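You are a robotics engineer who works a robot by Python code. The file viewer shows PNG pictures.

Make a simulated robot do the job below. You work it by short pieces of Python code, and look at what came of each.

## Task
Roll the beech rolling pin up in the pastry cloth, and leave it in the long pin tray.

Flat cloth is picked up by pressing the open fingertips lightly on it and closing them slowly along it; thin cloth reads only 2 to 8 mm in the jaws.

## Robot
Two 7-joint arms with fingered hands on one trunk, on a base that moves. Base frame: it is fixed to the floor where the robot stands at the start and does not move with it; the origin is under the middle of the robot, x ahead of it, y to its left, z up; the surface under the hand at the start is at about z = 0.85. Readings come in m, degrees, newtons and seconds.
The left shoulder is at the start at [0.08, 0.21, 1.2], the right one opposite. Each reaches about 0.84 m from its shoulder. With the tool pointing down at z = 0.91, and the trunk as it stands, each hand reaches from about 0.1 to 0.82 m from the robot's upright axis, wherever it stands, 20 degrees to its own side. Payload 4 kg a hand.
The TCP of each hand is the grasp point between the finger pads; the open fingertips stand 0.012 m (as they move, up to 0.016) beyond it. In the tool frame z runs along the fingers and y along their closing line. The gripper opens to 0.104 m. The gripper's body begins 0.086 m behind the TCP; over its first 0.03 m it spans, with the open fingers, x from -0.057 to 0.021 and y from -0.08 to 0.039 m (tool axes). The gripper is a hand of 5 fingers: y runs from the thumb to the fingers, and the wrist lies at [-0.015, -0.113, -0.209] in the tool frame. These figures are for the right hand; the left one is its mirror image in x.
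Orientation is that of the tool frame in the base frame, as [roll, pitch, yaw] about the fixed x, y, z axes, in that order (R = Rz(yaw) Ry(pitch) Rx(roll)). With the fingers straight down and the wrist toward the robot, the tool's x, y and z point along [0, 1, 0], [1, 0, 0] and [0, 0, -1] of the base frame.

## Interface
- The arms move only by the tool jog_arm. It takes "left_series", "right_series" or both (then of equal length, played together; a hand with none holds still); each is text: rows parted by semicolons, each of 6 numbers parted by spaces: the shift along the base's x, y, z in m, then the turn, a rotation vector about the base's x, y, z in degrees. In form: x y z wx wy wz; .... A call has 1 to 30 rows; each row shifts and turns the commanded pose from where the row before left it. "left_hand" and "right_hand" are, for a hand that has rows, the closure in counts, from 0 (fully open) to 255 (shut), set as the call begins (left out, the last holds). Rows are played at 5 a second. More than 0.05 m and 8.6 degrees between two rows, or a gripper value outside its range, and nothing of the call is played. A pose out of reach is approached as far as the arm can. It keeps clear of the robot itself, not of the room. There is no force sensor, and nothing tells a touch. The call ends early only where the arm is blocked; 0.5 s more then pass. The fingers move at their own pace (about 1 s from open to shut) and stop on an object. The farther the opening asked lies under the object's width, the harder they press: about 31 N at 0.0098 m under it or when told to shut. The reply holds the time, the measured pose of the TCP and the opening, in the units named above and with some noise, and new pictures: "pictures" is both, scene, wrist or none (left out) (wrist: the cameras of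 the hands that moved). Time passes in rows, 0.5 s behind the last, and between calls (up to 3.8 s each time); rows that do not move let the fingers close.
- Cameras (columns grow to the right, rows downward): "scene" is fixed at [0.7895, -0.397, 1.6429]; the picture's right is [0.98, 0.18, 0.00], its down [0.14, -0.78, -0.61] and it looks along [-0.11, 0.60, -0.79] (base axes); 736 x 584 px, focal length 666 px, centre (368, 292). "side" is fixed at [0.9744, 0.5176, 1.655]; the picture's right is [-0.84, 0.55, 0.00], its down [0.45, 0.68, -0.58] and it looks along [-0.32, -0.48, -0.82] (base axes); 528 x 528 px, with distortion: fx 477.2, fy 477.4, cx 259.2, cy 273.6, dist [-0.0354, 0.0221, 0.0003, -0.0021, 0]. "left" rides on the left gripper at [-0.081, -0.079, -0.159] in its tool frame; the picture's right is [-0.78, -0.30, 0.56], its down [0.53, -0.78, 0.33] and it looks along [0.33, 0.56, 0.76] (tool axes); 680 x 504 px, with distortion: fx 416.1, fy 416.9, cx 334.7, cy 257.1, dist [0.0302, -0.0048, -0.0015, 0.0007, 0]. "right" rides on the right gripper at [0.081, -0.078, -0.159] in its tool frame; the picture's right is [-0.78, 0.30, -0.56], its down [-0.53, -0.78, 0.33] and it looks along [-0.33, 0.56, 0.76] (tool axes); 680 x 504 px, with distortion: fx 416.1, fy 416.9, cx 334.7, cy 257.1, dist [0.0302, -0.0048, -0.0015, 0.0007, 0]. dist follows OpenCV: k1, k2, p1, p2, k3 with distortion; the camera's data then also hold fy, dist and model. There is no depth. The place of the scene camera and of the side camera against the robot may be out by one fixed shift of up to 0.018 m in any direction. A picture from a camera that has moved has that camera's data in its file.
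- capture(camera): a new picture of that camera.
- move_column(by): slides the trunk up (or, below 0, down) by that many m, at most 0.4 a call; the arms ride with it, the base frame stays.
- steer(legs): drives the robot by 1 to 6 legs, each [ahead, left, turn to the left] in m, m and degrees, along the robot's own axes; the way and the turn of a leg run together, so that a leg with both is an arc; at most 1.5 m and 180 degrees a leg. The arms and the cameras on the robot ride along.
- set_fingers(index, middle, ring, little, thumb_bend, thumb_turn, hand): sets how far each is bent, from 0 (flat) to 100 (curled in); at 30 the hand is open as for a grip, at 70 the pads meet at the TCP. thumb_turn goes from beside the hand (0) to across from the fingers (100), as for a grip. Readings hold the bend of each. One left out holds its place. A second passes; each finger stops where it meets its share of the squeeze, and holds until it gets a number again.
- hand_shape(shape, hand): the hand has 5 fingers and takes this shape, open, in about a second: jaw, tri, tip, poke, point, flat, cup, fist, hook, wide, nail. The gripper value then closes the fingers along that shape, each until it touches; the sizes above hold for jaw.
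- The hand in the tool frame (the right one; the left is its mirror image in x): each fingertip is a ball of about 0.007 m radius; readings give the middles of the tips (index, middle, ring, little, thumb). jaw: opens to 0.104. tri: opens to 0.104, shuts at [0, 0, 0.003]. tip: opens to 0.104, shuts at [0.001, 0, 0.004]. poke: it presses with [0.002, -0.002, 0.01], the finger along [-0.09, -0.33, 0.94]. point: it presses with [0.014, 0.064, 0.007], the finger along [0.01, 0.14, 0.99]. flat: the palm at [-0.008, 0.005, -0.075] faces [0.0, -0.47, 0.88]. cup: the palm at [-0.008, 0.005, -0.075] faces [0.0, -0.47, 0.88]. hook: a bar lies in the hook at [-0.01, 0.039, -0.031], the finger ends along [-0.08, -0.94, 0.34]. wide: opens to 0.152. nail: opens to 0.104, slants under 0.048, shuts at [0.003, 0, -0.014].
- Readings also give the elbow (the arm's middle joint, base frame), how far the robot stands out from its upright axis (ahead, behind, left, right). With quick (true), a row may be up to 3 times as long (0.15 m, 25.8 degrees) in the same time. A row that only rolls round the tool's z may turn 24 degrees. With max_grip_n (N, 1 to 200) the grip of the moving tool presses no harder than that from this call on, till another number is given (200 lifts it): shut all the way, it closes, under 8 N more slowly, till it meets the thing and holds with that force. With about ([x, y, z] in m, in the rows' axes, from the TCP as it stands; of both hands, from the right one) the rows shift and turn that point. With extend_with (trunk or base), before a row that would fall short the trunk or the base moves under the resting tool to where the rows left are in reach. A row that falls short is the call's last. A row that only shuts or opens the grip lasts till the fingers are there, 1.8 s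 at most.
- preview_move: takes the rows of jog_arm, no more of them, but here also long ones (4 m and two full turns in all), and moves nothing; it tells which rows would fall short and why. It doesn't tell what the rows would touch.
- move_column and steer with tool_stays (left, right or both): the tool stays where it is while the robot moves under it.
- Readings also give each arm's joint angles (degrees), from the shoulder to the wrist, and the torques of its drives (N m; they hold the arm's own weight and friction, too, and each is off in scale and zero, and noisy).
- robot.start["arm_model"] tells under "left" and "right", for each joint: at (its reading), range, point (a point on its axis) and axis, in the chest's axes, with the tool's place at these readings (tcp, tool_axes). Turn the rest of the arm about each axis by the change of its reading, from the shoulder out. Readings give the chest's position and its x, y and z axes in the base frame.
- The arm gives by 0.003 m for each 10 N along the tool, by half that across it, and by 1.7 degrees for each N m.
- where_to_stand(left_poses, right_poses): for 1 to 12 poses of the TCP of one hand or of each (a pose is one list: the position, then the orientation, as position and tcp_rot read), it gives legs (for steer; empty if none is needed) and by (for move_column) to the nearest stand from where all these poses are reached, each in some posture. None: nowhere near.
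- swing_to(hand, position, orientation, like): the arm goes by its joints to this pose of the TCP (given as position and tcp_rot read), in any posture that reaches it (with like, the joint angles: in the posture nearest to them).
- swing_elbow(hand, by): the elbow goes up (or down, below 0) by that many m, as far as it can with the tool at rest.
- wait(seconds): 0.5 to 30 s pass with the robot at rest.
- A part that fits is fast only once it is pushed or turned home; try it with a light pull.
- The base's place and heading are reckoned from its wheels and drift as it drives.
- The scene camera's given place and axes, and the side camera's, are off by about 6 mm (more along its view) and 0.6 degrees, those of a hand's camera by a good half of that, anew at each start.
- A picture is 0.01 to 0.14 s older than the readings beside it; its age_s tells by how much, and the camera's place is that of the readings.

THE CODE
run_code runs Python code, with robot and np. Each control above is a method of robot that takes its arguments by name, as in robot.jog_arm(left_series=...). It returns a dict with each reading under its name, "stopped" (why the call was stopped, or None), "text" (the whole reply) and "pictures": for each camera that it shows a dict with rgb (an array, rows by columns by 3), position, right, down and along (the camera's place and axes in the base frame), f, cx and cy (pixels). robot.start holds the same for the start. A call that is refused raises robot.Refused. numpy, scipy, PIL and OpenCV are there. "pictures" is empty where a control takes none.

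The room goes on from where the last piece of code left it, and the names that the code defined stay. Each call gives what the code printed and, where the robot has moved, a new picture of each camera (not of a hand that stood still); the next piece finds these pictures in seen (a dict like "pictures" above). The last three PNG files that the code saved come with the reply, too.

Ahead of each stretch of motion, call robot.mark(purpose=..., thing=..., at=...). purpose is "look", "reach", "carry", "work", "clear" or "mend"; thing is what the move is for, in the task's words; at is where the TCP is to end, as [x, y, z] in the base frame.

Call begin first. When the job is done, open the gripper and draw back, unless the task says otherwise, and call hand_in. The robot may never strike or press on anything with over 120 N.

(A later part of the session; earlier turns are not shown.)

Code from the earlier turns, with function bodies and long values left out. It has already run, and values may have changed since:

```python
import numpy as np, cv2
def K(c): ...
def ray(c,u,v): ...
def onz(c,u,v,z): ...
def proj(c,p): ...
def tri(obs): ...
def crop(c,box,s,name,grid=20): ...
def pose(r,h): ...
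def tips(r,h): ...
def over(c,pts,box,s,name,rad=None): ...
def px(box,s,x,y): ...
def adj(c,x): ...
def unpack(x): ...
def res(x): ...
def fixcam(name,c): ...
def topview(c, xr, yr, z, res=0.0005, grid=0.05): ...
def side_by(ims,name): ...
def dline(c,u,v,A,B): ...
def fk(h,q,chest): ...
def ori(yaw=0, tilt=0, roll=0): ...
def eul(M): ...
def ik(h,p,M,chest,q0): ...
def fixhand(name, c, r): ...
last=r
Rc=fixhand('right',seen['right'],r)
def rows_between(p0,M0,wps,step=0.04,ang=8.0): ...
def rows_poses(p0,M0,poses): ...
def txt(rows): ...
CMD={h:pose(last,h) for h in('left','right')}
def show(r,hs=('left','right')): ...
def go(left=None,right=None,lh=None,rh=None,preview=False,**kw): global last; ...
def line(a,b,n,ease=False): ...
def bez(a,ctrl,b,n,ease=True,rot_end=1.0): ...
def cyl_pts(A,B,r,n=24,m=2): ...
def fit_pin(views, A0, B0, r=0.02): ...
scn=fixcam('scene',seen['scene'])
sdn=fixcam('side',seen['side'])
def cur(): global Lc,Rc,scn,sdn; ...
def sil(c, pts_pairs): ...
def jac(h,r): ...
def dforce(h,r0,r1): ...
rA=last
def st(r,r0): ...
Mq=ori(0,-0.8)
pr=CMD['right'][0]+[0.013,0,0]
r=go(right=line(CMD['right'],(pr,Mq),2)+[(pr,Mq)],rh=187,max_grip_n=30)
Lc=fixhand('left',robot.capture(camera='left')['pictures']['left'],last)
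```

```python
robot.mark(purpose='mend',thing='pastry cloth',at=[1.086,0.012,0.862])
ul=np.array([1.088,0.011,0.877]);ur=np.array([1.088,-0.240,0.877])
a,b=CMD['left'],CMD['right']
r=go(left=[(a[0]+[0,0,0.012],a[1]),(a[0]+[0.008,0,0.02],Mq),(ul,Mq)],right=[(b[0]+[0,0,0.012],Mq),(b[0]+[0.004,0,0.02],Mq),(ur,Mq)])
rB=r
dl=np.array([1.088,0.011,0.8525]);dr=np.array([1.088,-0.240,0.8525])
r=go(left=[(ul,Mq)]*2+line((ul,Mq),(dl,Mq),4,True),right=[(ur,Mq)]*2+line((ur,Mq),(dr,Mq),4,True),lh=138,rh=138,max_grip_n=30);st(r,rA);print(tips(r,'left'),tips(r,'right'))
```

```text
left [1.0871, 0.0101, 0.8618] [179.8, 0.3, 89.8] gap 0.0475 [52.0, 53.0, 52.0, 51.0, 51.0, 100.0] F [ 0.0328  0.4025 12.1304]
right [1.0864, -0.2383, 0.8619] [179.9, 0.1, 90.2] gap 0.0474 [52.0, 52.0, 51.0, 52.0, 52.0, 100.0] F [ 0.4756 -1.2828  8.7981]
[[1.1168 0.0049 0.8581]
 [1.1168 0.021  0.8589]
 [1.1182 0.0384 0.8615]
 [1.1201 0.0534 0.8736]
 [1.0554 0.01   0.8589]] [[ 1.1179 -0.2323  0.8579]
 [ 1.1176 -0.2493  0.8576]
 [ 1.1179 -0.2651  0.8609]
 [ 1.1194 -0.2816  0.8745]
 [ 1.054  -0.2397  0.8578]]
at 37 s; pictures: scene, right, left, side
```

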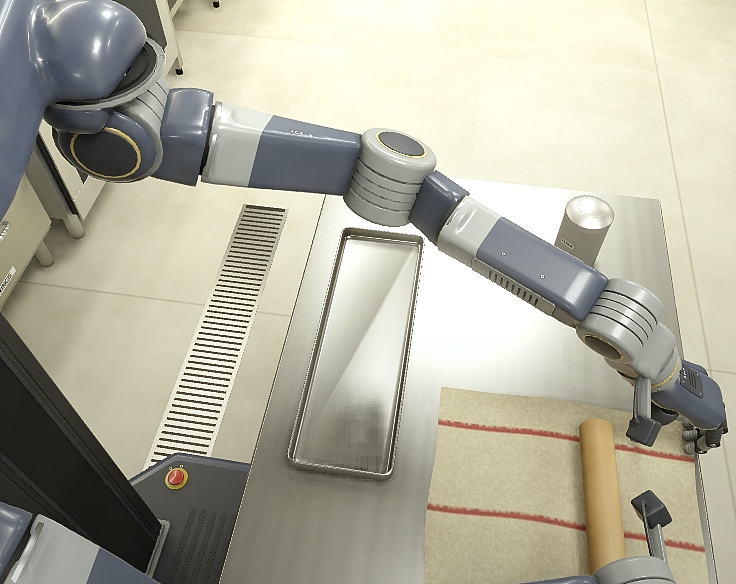

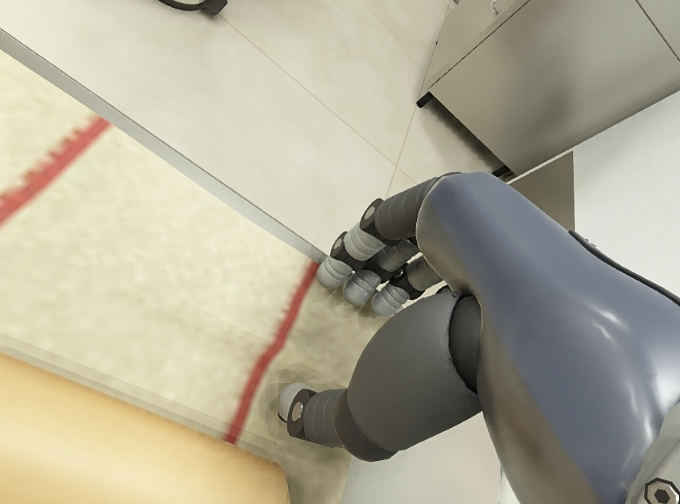

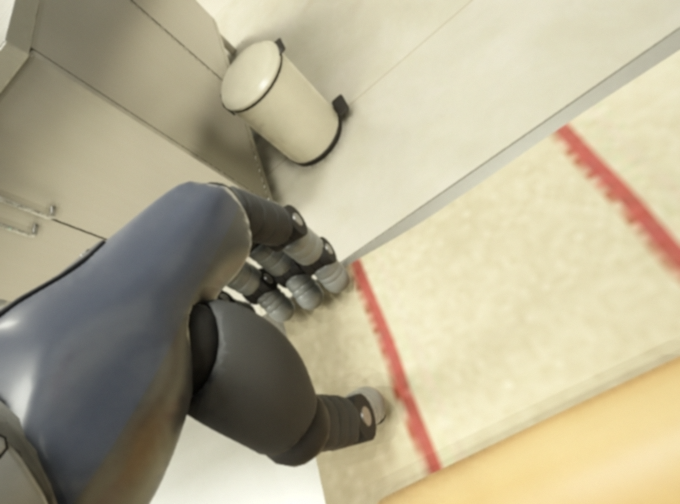

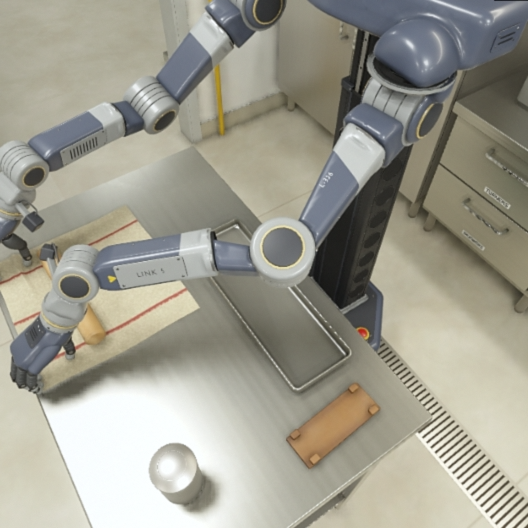

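```python
robot.mark(purpose='work',thing='pastry cloth',at=[1.063,0.011,0.862])
for g in (162,186):
    r=go(left=[(CMD['left'][0]+[-0.005,0,0],Mq)],right=[(CMD['right'][0]+[-0.005,0,0],Mq)],lh=g,rh=g);st(r,rA)
```

```text
left [1.084, 0.0089, 0.8583] [179.9, 0.2, 89.8] gap 0.0289 [69.0, 64.0, 58.0, 58.0, 88.0, 100.0] F [1.6774 0.4187 9.211 ]
right [1.0828, -0.2392, 0.8585] [179.8, 0.1, 90.2] gap 0.0286 [69.0, 64.0, 57.0, 58.0, 88.0, 100.0] F [ 1.4137 -0.0445  6.3864]
left [1.0765, 0.01, 0.8627] [179.9, 0.4, 89.8] gap 0.0249 [62.0, 61.0, 59.0, 60.0, 62.0, 100.0] F [ 0.6301 -0.2104 11.3324]
right [1.0783, -0.2377, 0.8618] [179.7, -0.1, 90.2] gap 0.0252 [63.0, 61.0, 60.0, 60.0, 61.0, 100.0] F [ 2.1126 -0.089   8.3843]
at 39 s; pictures: scene, right, left, side
```

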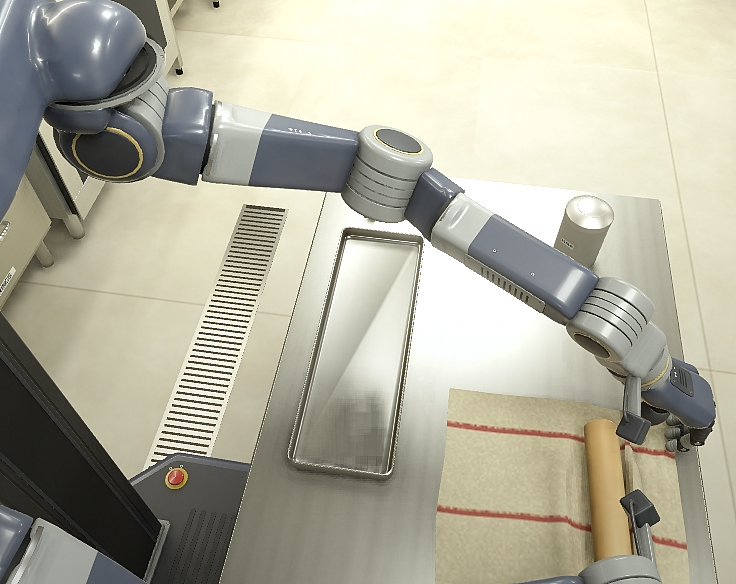

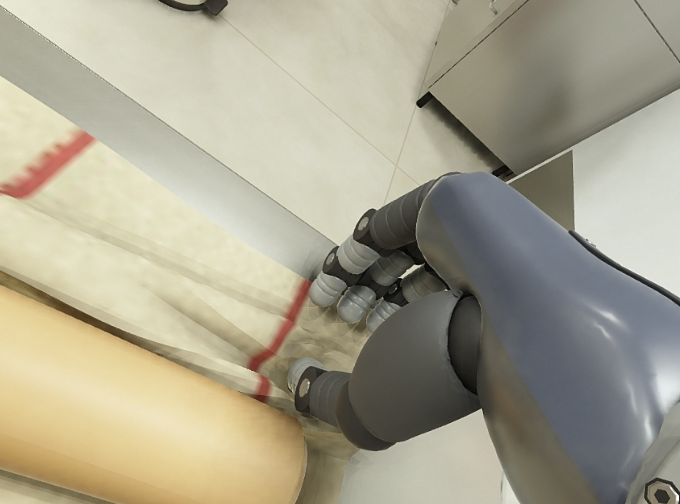

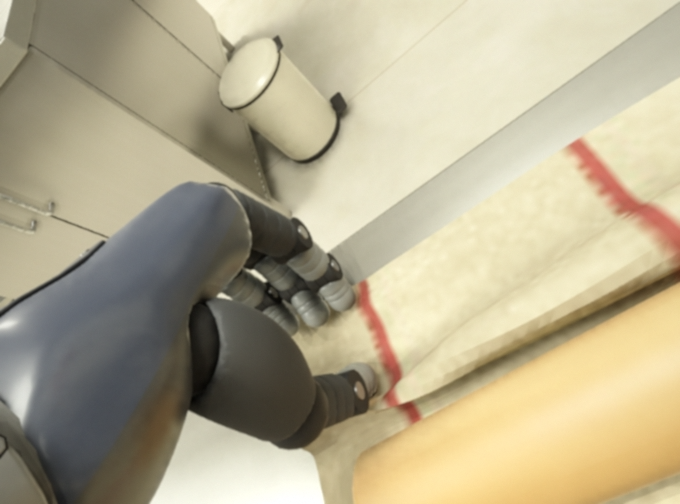

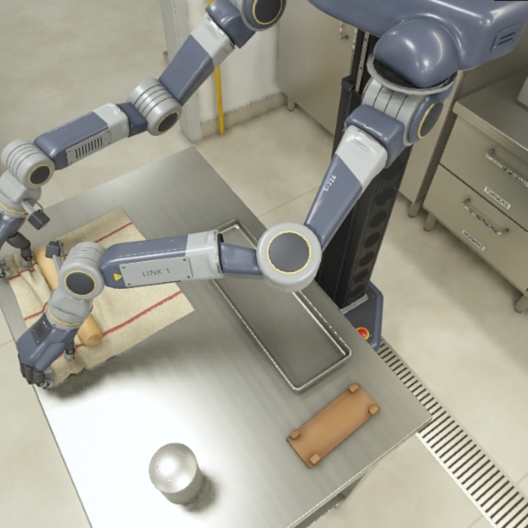

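```python
cur()
crop(Rc,(100,220,400,470),5,'a.png')
crop(Lc,(260,220,560,470),5,'b.png')
side_by([topview(scn,(0.75,1.16),(-0.2,0.1),0.8505,0.0005),topview(Lc,(0.95,1.16),(-0.2,0.1),0.8505,0.0005),topview(Rc,(0.95,1.16),(-0.32,-0.02),0.8505,0.0005)],'c.png')
print(tips(last,'left'),tips(last,'right'))
```

```text
[[1.0953 0.0044 0.8598]
 [1.0966 0.0208 0.8601]
 [1.0976 0.038  0.8627]
 [1.0993 0.0529 0.8746]
 [1.0593 0.0096 0.8606]] [[ 1.0944 -0.2313  0.8592]
 [ 1.0973 -0.2487  0.8592]
 [ 1.0994 -0.2648  0.8612]
 [ 1.1011 -0.2811  0.8726]
 [ 1.0602 -0.2377  0.8593]]
at 39 s; pictures: a.png, b.png, c.png
```

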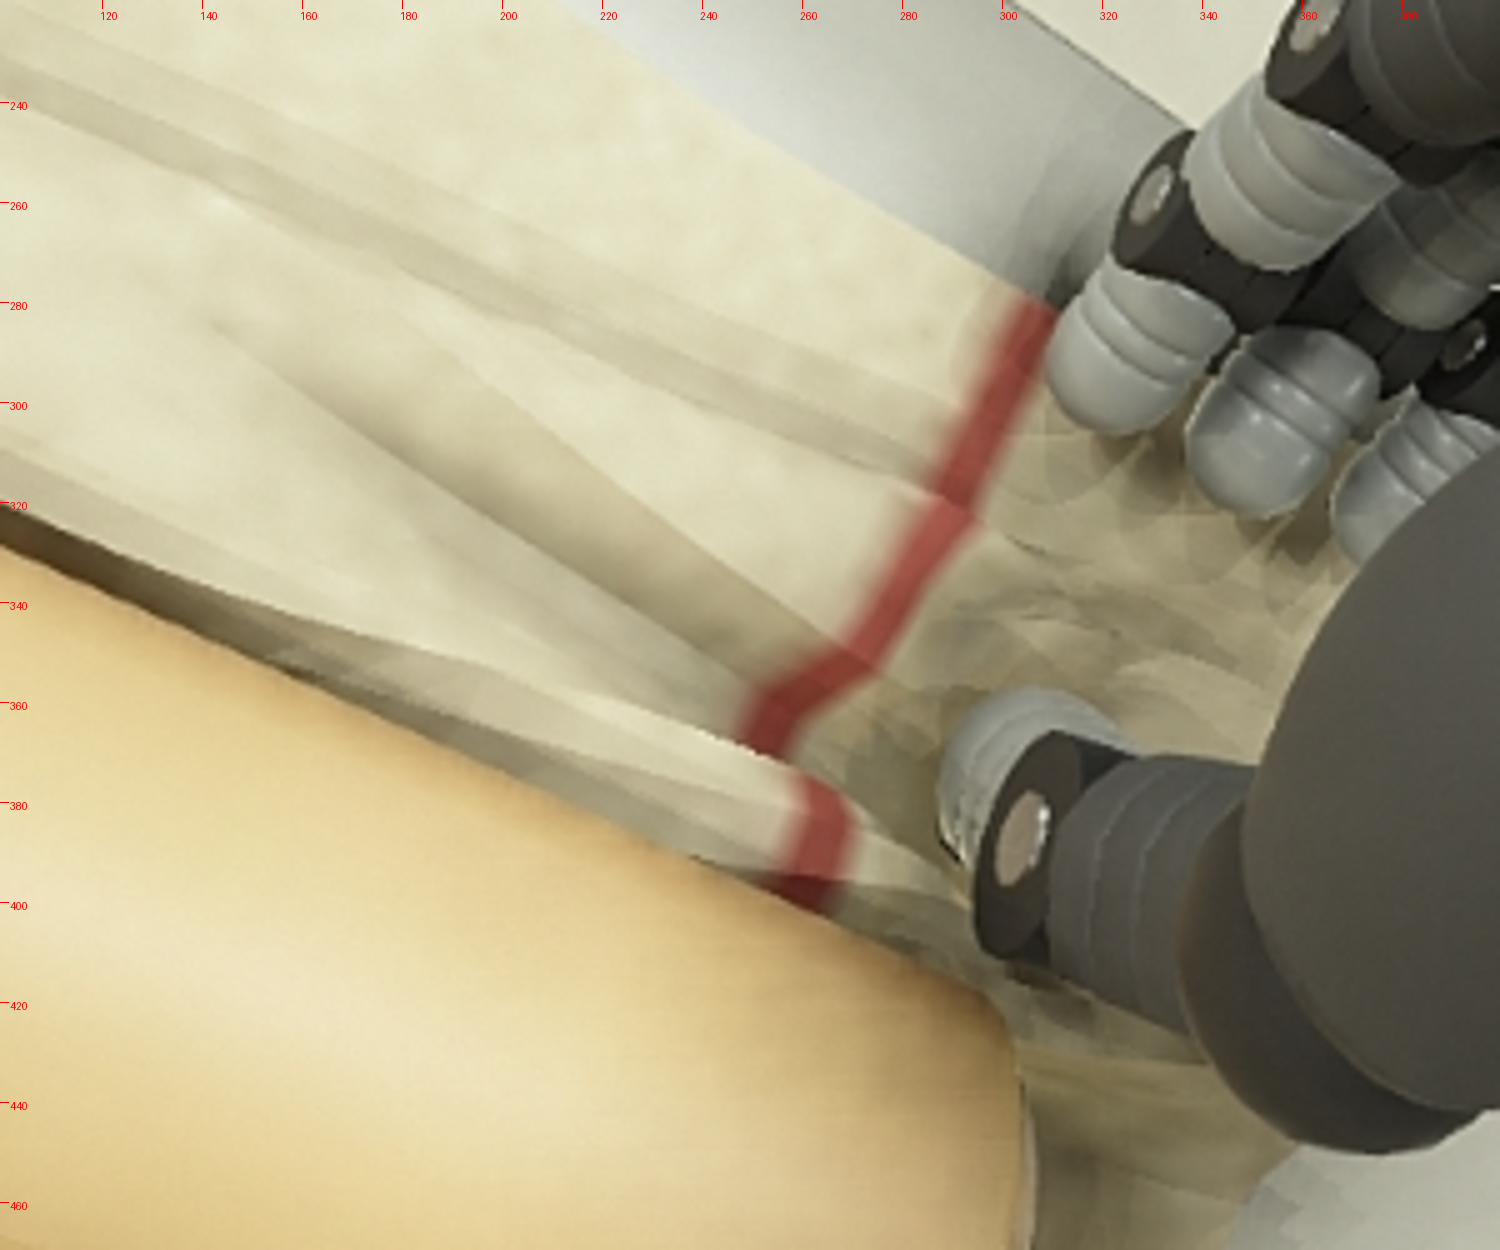

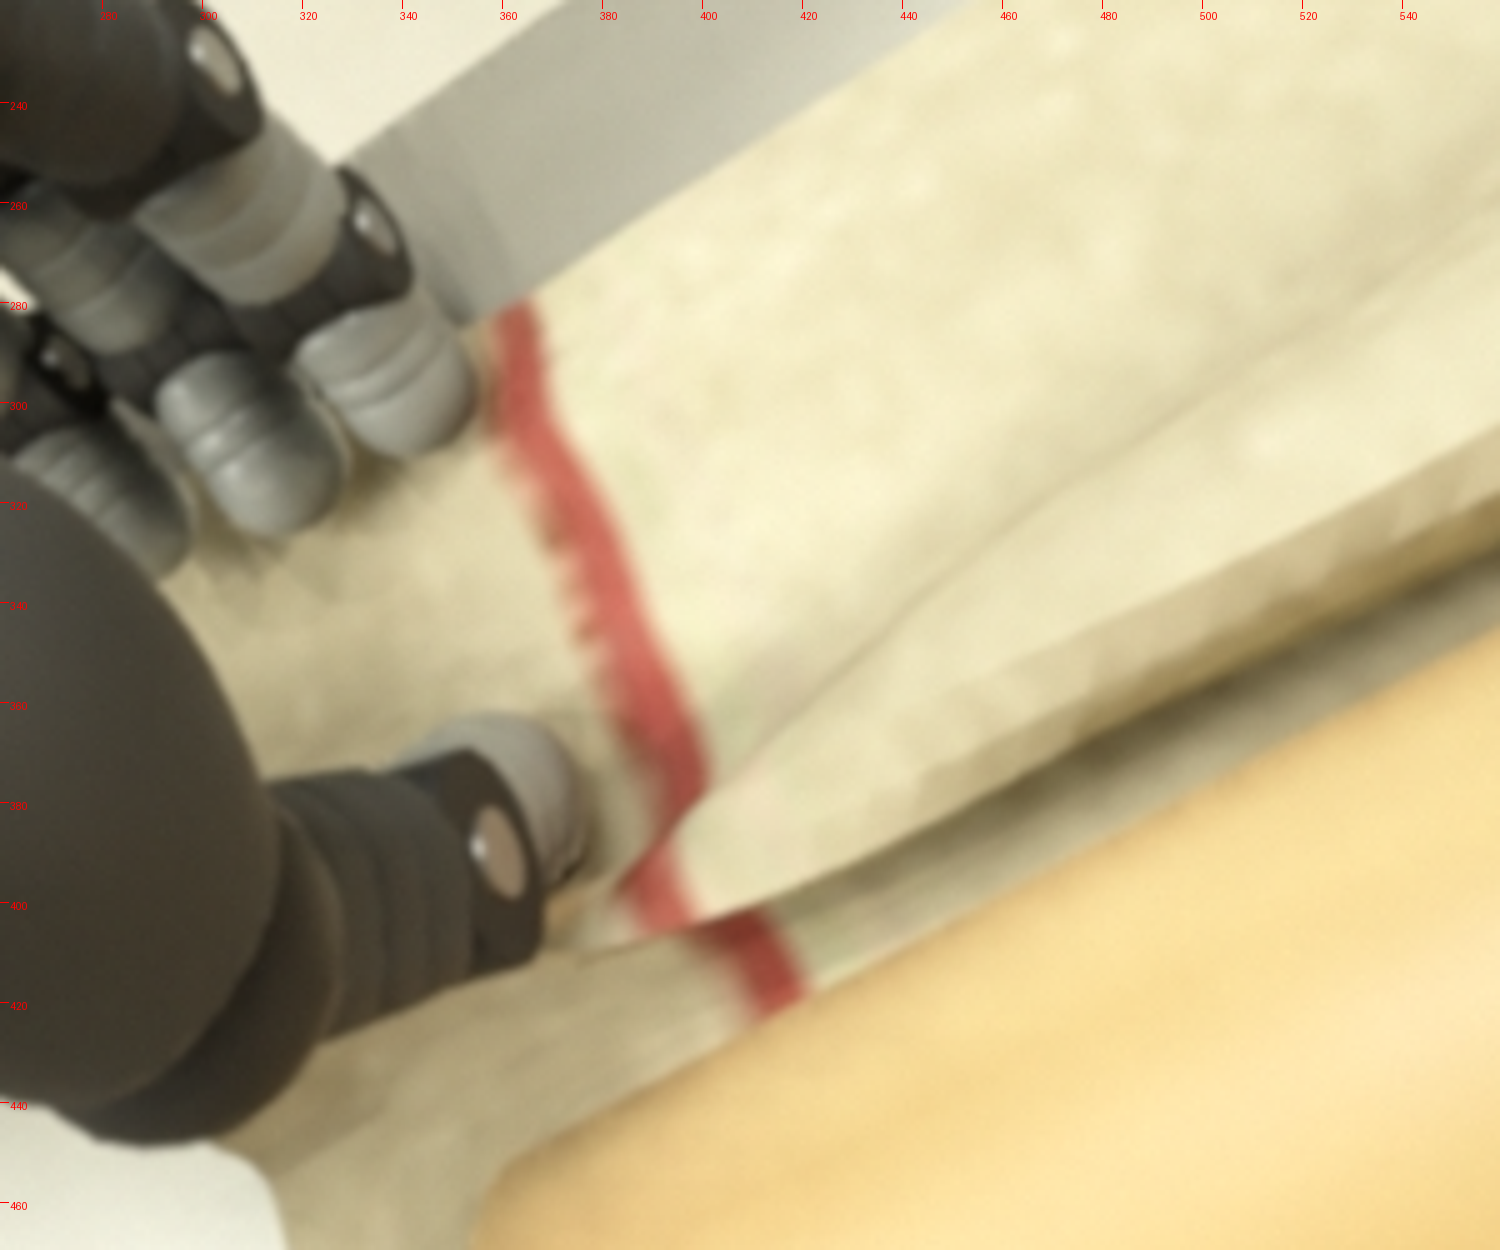

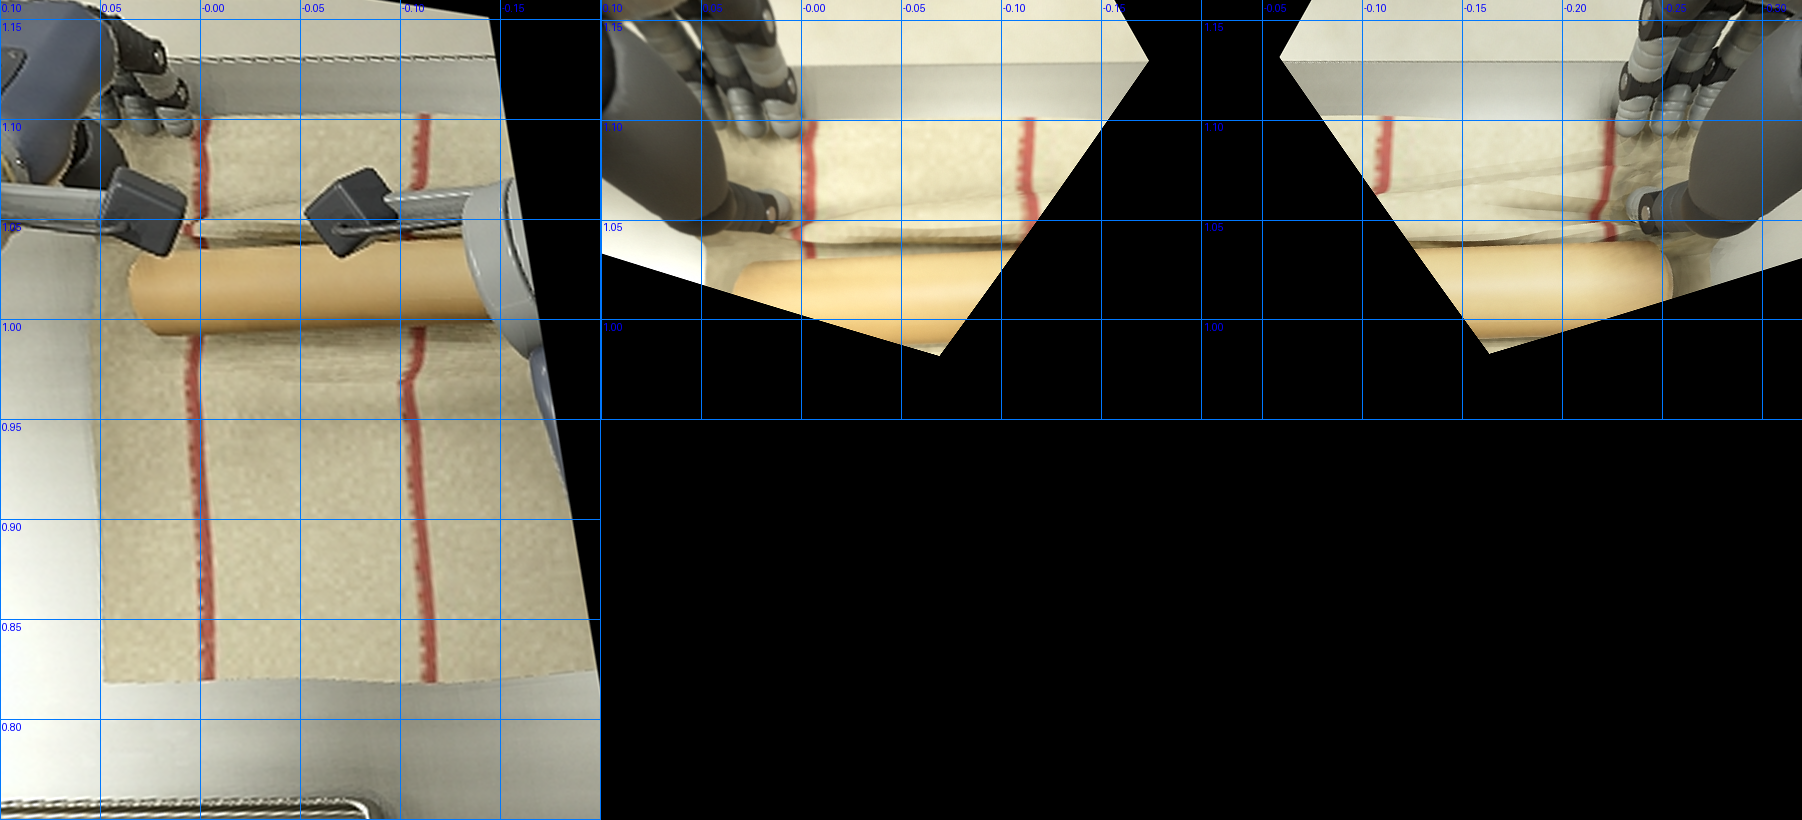

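```python
robot.mark(purpose='mend',thing='pastry cloth',at=[1.06,0.027,0.875])
a,b=CMD['left'],CMD['right']
def seq(a,y):
    o=line(a,(a[0]+[0.023,0,0.002],Mq),3)
    p=o[-1][0]
    o+=[(p+[0,0,0.012],Mq),(p+[-0.008,0.3*(y-p[1]),0.024],Mq),(np.array([1.072,y,0.882]),Mq),(np.array([1.062,y,0.879]),Mq)]
    return o
r=go(left=seq(a,0.027),right=seq(b,-0.253));st(r,rA)
```

```text
left [1.0602, 0.0269, 0.8792] [-179.2, 0.1, 90.1] gap 0.0284 [59.0, 58.0, 59.0, 59.0, 59.0, 100.0] F [-0.194   0.1704  0.2827]
right [1.0611, -0.2513, 0.8789] [-179.2, 0.1, 90.1] gap 0.031 [60.0, 60.0, 59.0, 59.0, 57.0, 100.0] F [-0.1707 -0.5811  0.6408]
at 42 s; pictures: scene, right, left, side
```

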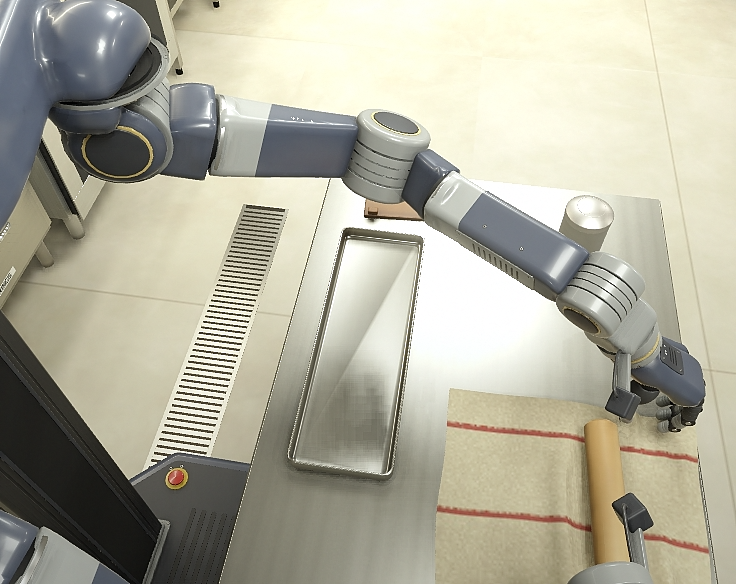

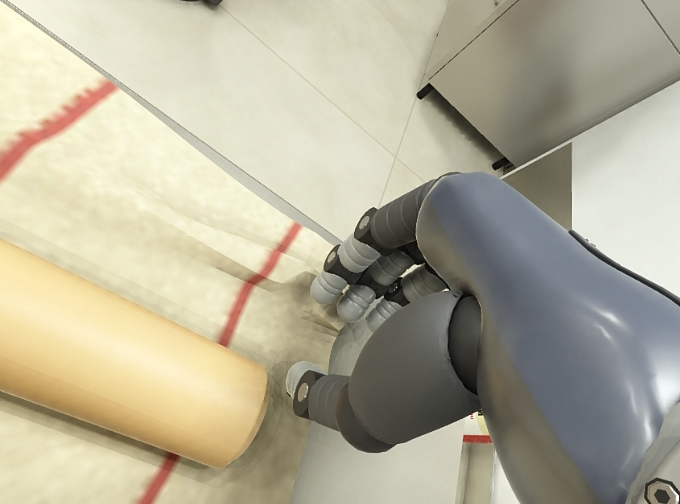

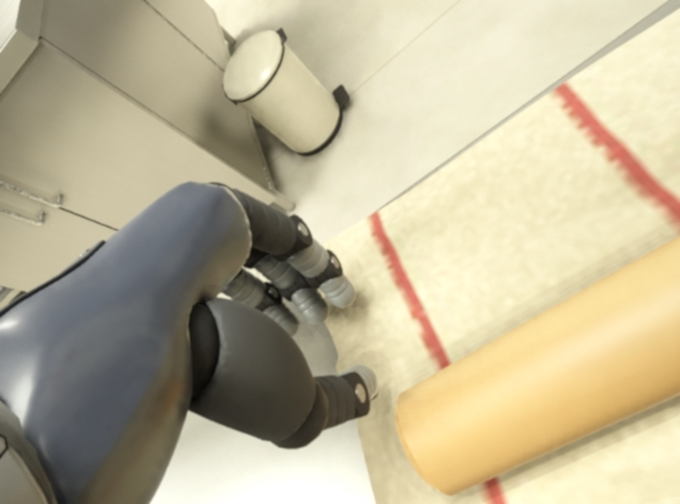

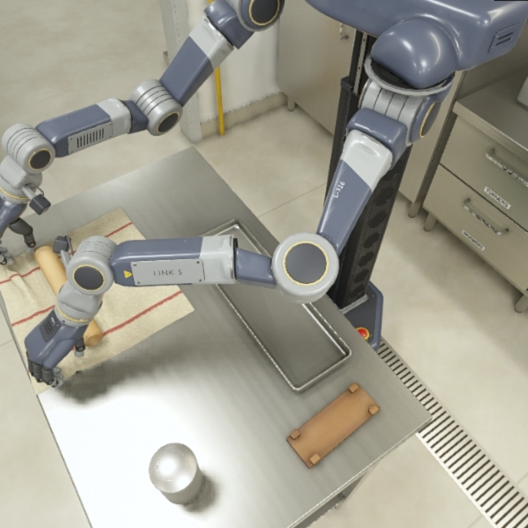

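```python
cur()
side_by([topview(Lc,(0.95,1.16),(-0.15,0.1),0.8505,0.0003,0.02),topview(Rc,(0.95,1.16),(-0.32,-0.07),0.8505,0.0003,0.02)],'a.png')
side_by([topview(scn,(0.78,1.16),(-0.2,0.1),0.8505,0.0004),topview(sdn,(0.78,1.16),(-0.33,0.1),0.8505,0.0004)],'b.png')
crop(Rc,(160,180,460,480),4,'c.png')
```

```text
at 42 s; pictures: a.png, b.png, c.png
```

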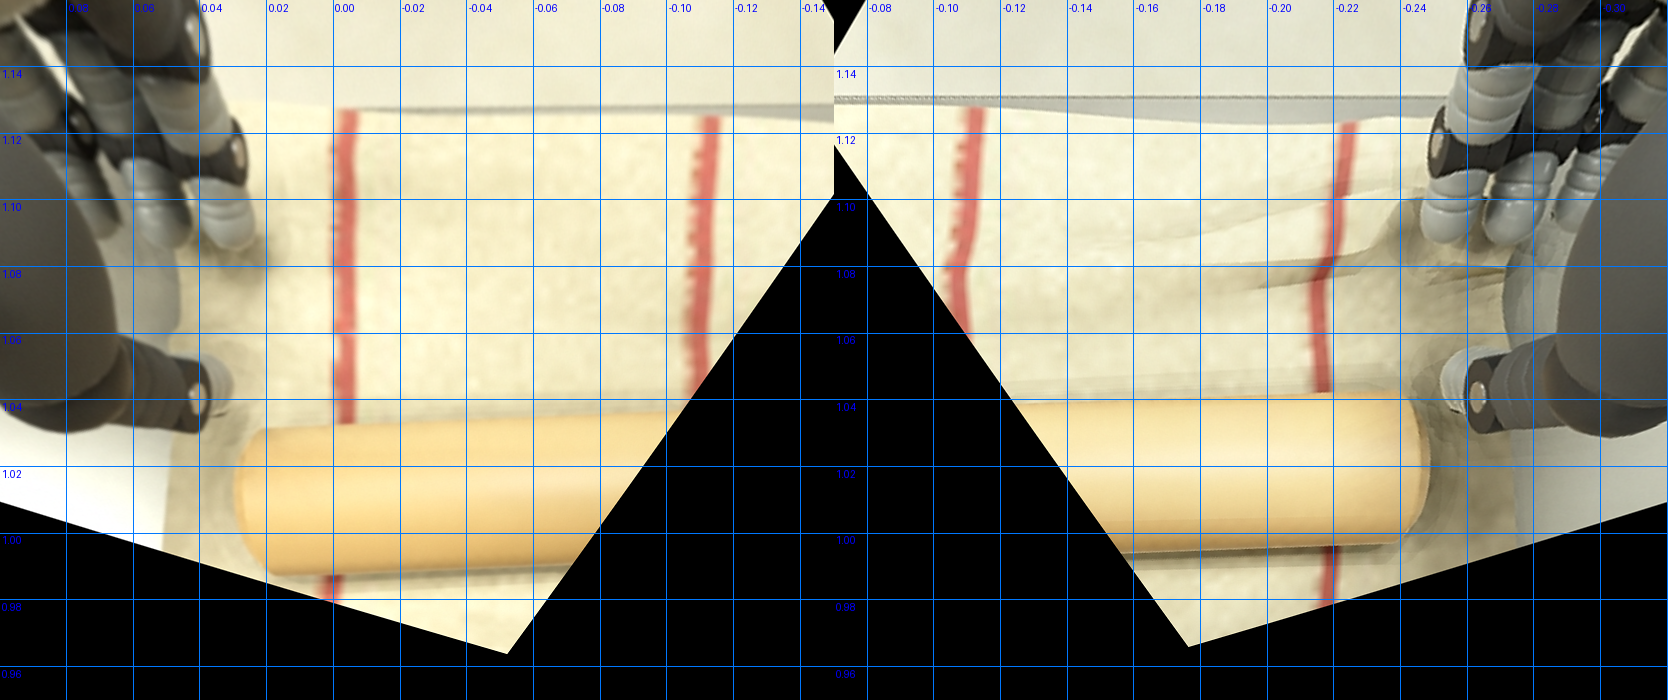

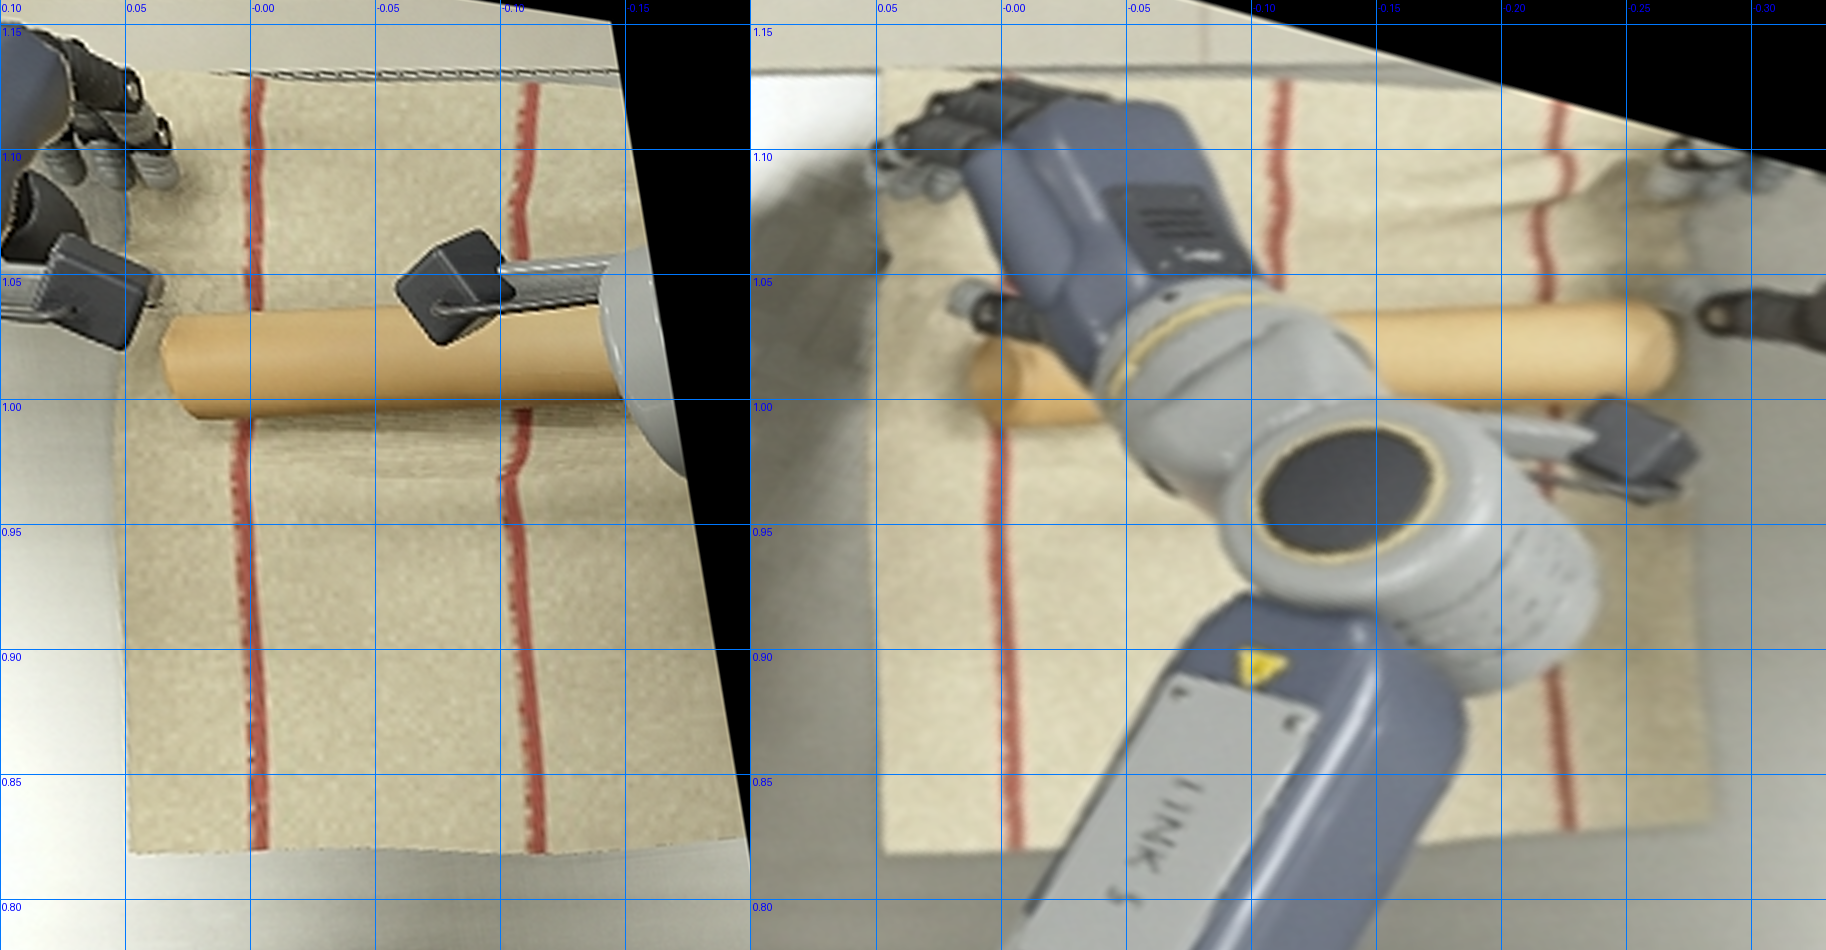

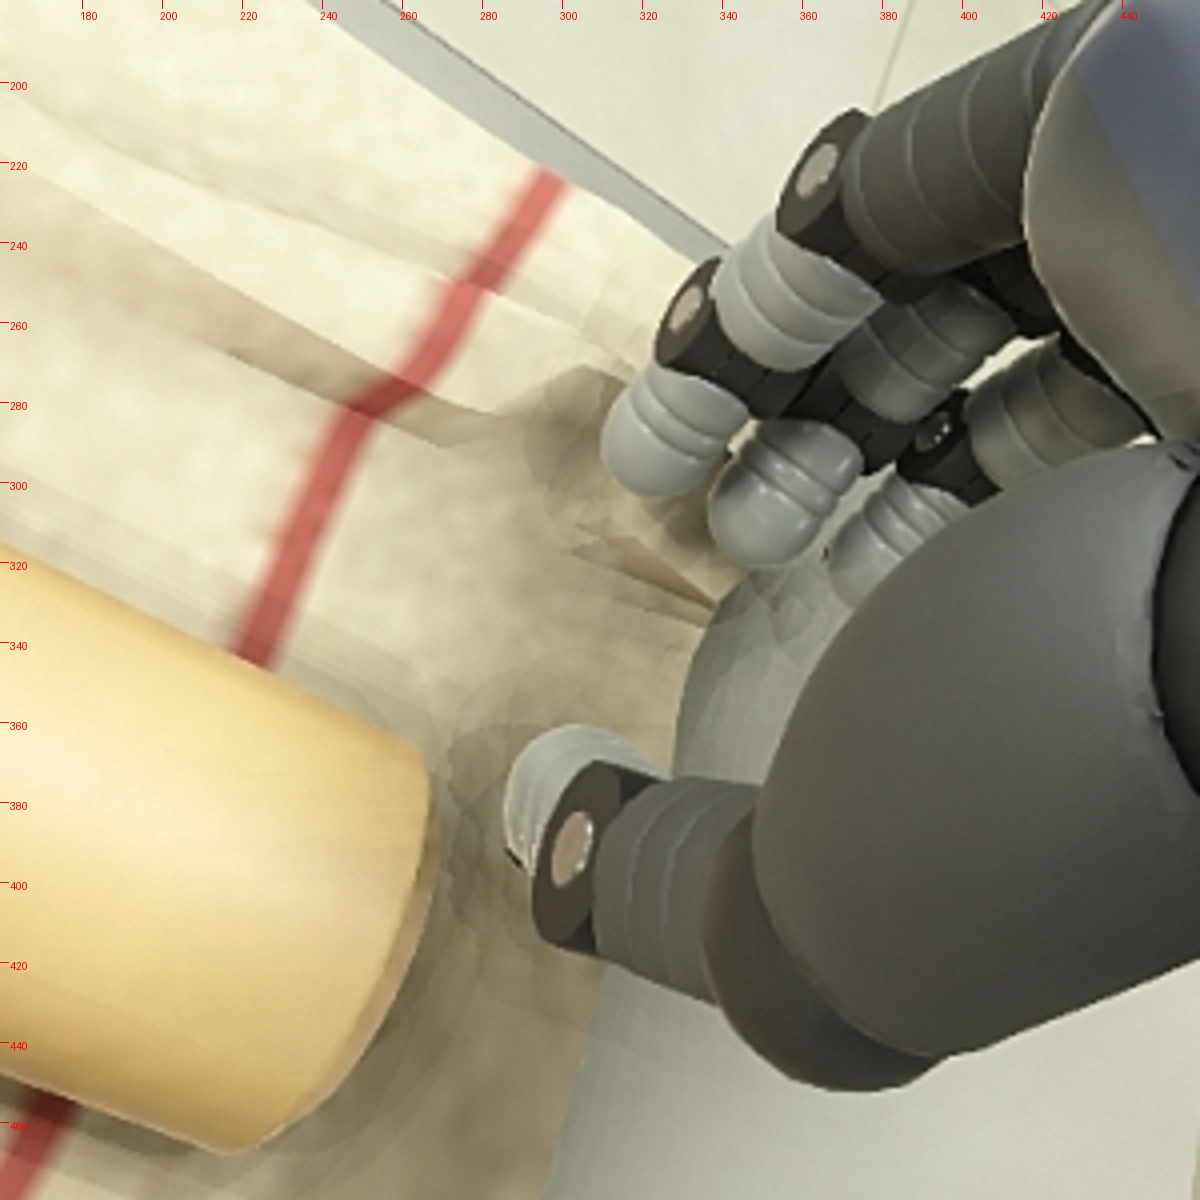

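```python
robot.mark(purpose='reach',thing='pastry cloth',at=[1.059,0.023,0.862])
for h in('left','right'):
    r=robot.set_fingers(index=30,middle=30,ring=30,little=30,thumb_bend=68,hand=h);last=r
    print(h,r[h+'_bend'],r[h+'_fingertips'])
rB=last
Mq=ori(0,-0.5)
dl=np.array([1.0605,0.023,0.855]);dr=np.array([1.060,-0.251,0.854])
r=go(left=line(CMD['left'],(dl,Mq),4,True),right=line(CMD['right'],(dr,Mq),4,True));st(r,rB);print(tips(r,'left'),tips(r,'right'))
```

```text
left [35.0, 30.0, 30.0, 40.0, 68.0, 100.0] [[-0.006, 0.0521, 0.0048], [0.0103, 0.0594, 0.0046], [0.027, 0.0602, -0.0002], [0.0427, 0.05, -0.0165], [-0.001, -0.0106, 0.0027]]
right [31.0, 30.0, 30.0, 33.0, 70.0, 100.0] [[0.0064, 0.0578, 0.0033], [-0.0114, 0.0586, 0.0041], [-0.027, 0.0593, 0.0004], [-0.043, 0.0538, -0.017], [0.0015, -0.0096, 0.0027]]
left [1.0571, 0.0225, 0.8616] [-179.8, 0.2, 90.1] gap 0.054 [30.0, 30.0, 30.0, 31.0, 69.0, 100.0] F [-0.8573  1.4434 10.7773]
right [1.0588, -0.249, 0.861] [179.6, 0.1, 90.1] gap 0.0538 [31.0, 30.0, 30.0, 33.0, 67.0, 100.0] F [ 1.6767 -0.5168  6.6077]
[[1.1156 0.0172 0.8588]
 [1.1173 0.0338 0.8584]
 [1.1173 0.0496 0.8615]
 [1.1128 0.0656 0.8807]
 [1.0475 0.0223 0.8596]] [[ 1.1166 -0.2425  0.8581]
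 [ 1.1182 -0.2592  0.8589]
 [ 1.1181 -0.2759  0.8611]
 [ 1.1125 -0.2912  0.8798]
 [ 1.0491 -0.2477  0.859 ]]
at 46 s; pictures: scene, right, left, side
```

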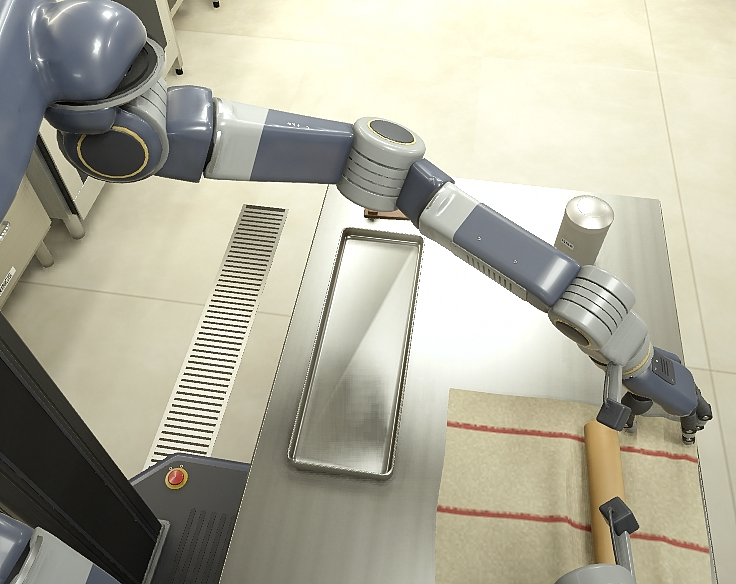

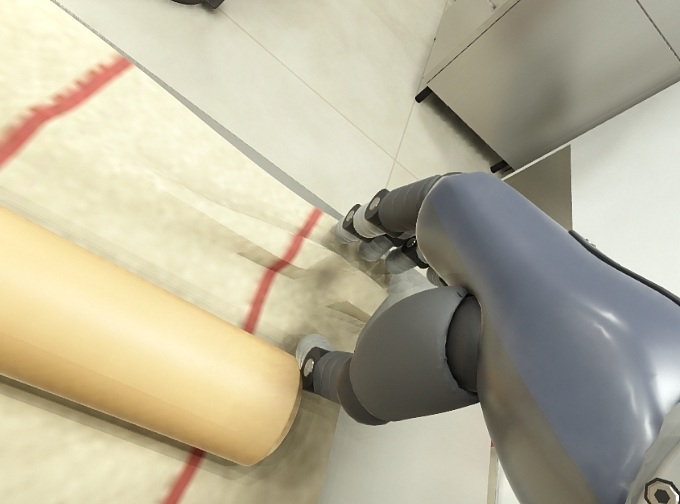

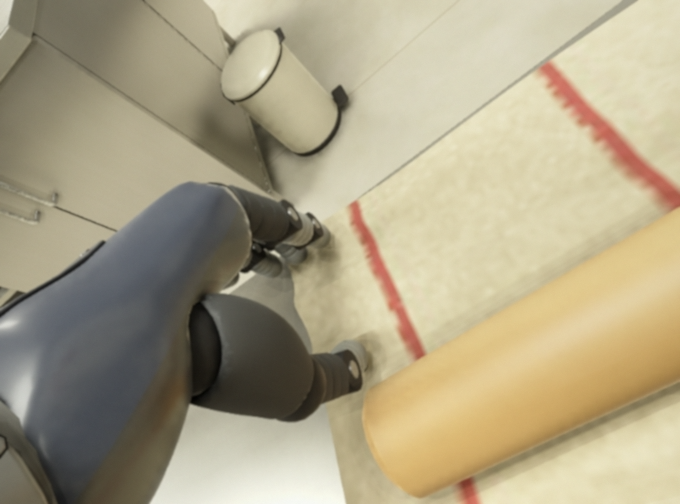

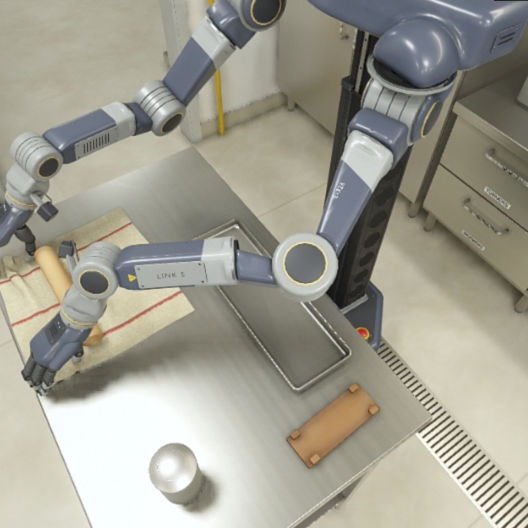

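```python
robot.mark(purpose='work',thing='pastry cloth',at=[1.058,0.023,0.862])
for h in('left','right'):
    r=robot.set_fingers(index=57,middle=57,ring=57,little=57,hand=h);last=r
    st(r,rB)
```

```text
left [1.0598, 0.0214, 0.8629] [179.2, 0.4, 89.9] gap 0.0292 [49.0, 55.0, 56.0, 44.0, 68.0, 100.0] F [ 3.1414 -0.2514 10.9253]
right [1.0584, -0.2492, 0.8611] [179.4, 0.2, 90.1] gap 0.0497 [31.0, 30.0, 30.0, 32.0, 69.0, 100.0] F [2.2587 0.5161 6.7454]
left [1.0593, 0.0214, 0.8624] [179.7, 0.2, 90.0] gap 0.0226 [54.0, 56.0, 56.0, 44.0, 68.0, 100.0] F [ 2.347  -0.0272 10.0549]
right [1.0593, -0.2494, 0.8623] [179.2, -0.2, 90.1] gap 0.0257 [51.0, 56.0, 55.0, 52.0, 68.0, 100.0] F [4.2947 0.1423 7.4271]
at 49 s; pictures: scene, right, left, side
```

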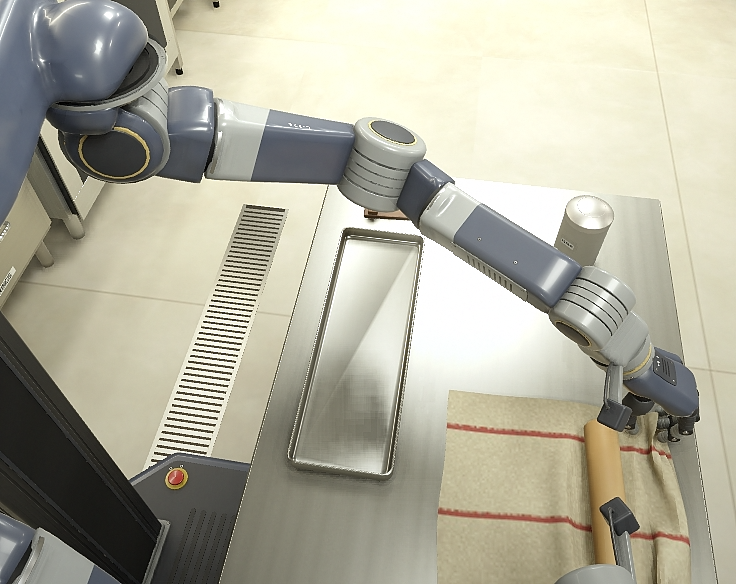

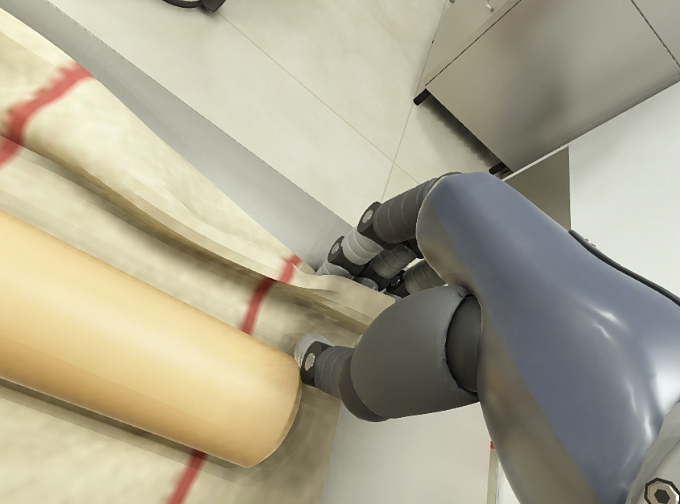

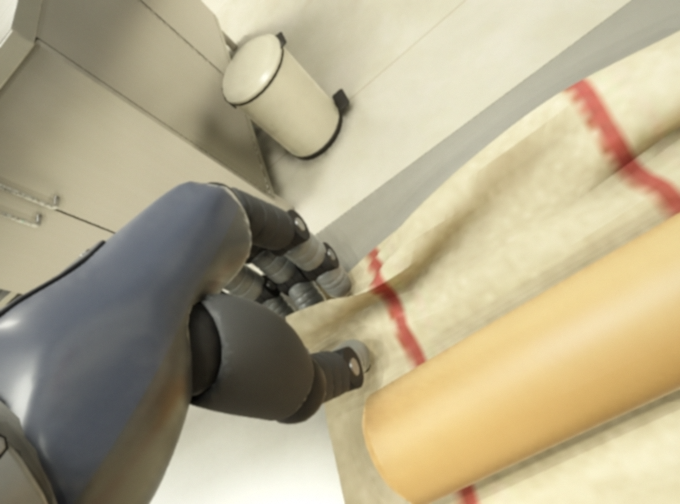

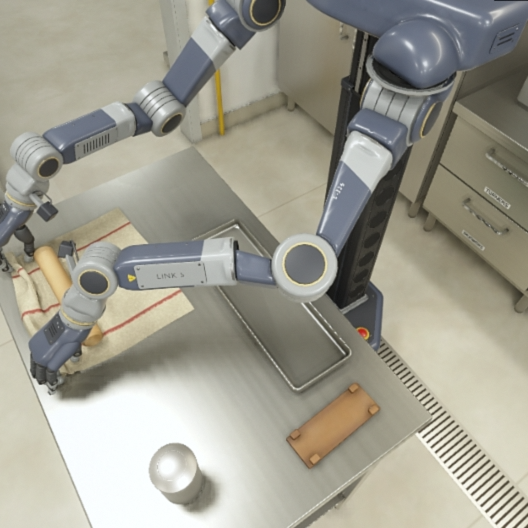

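```python
for h in('left','right'):
    r=robot.set_fingers(index=74,middle=74,ring=72,little=70,hand=h);last=r
    st(r,rB)
print(r['left_fingertips'],r['right_fingertips'])
```

```text
left [1.0582, 0.0214, 0.8627] [180.0, 0.2, 89.9] gap 0.0003 [72.0, 74.0, 72.0, 54.0, 68.0, 100.0] F [ 2.3896 -0.8598  9.4261]
right [1.0601, -0.2482, 0.8625] [179.7, -0.1, 90.2] gap 0.0216 [55.0, 56.0, 55.0, 56.0, 68.0, 100.0] F [3.4589 0.2463 6.9733]
left [1.0577, 0.0209, 0.8631] [-179.9, 0.3, 89.9] gap 0.0003 [73.0, 74.0, 72.0, 58.0, 69.0, 100.0] F [ 1.9243 -1.8553  9.6426]
right [1.0606, -0.2482, 0.8626] [180.0, -0.1, 90.1] gap 0.0006 [73.0, 74.0, 72.0, 70.0, 69.0, 100.0] F [3.6072 1.0794 7.3952]
[[-0.0061, 0.0022, -0.0003], [0.01, 0.0001, -0.0029], [0.0267, 0.0019, -0.0028], [0.0474, 0.0187, -0.0086], [0.001, -0.0111, 0.004]] [[0.0051, 0.0005, 0.0005], [-0.0107, -0.001, -0.0038], [-0.027, 0.0036, -0.0028], [-0.0428, 0.0091, -0.0119], [-0.001, -0.0143, 0.0048]]
at 52 s; pictures: scene, right, left, side
```

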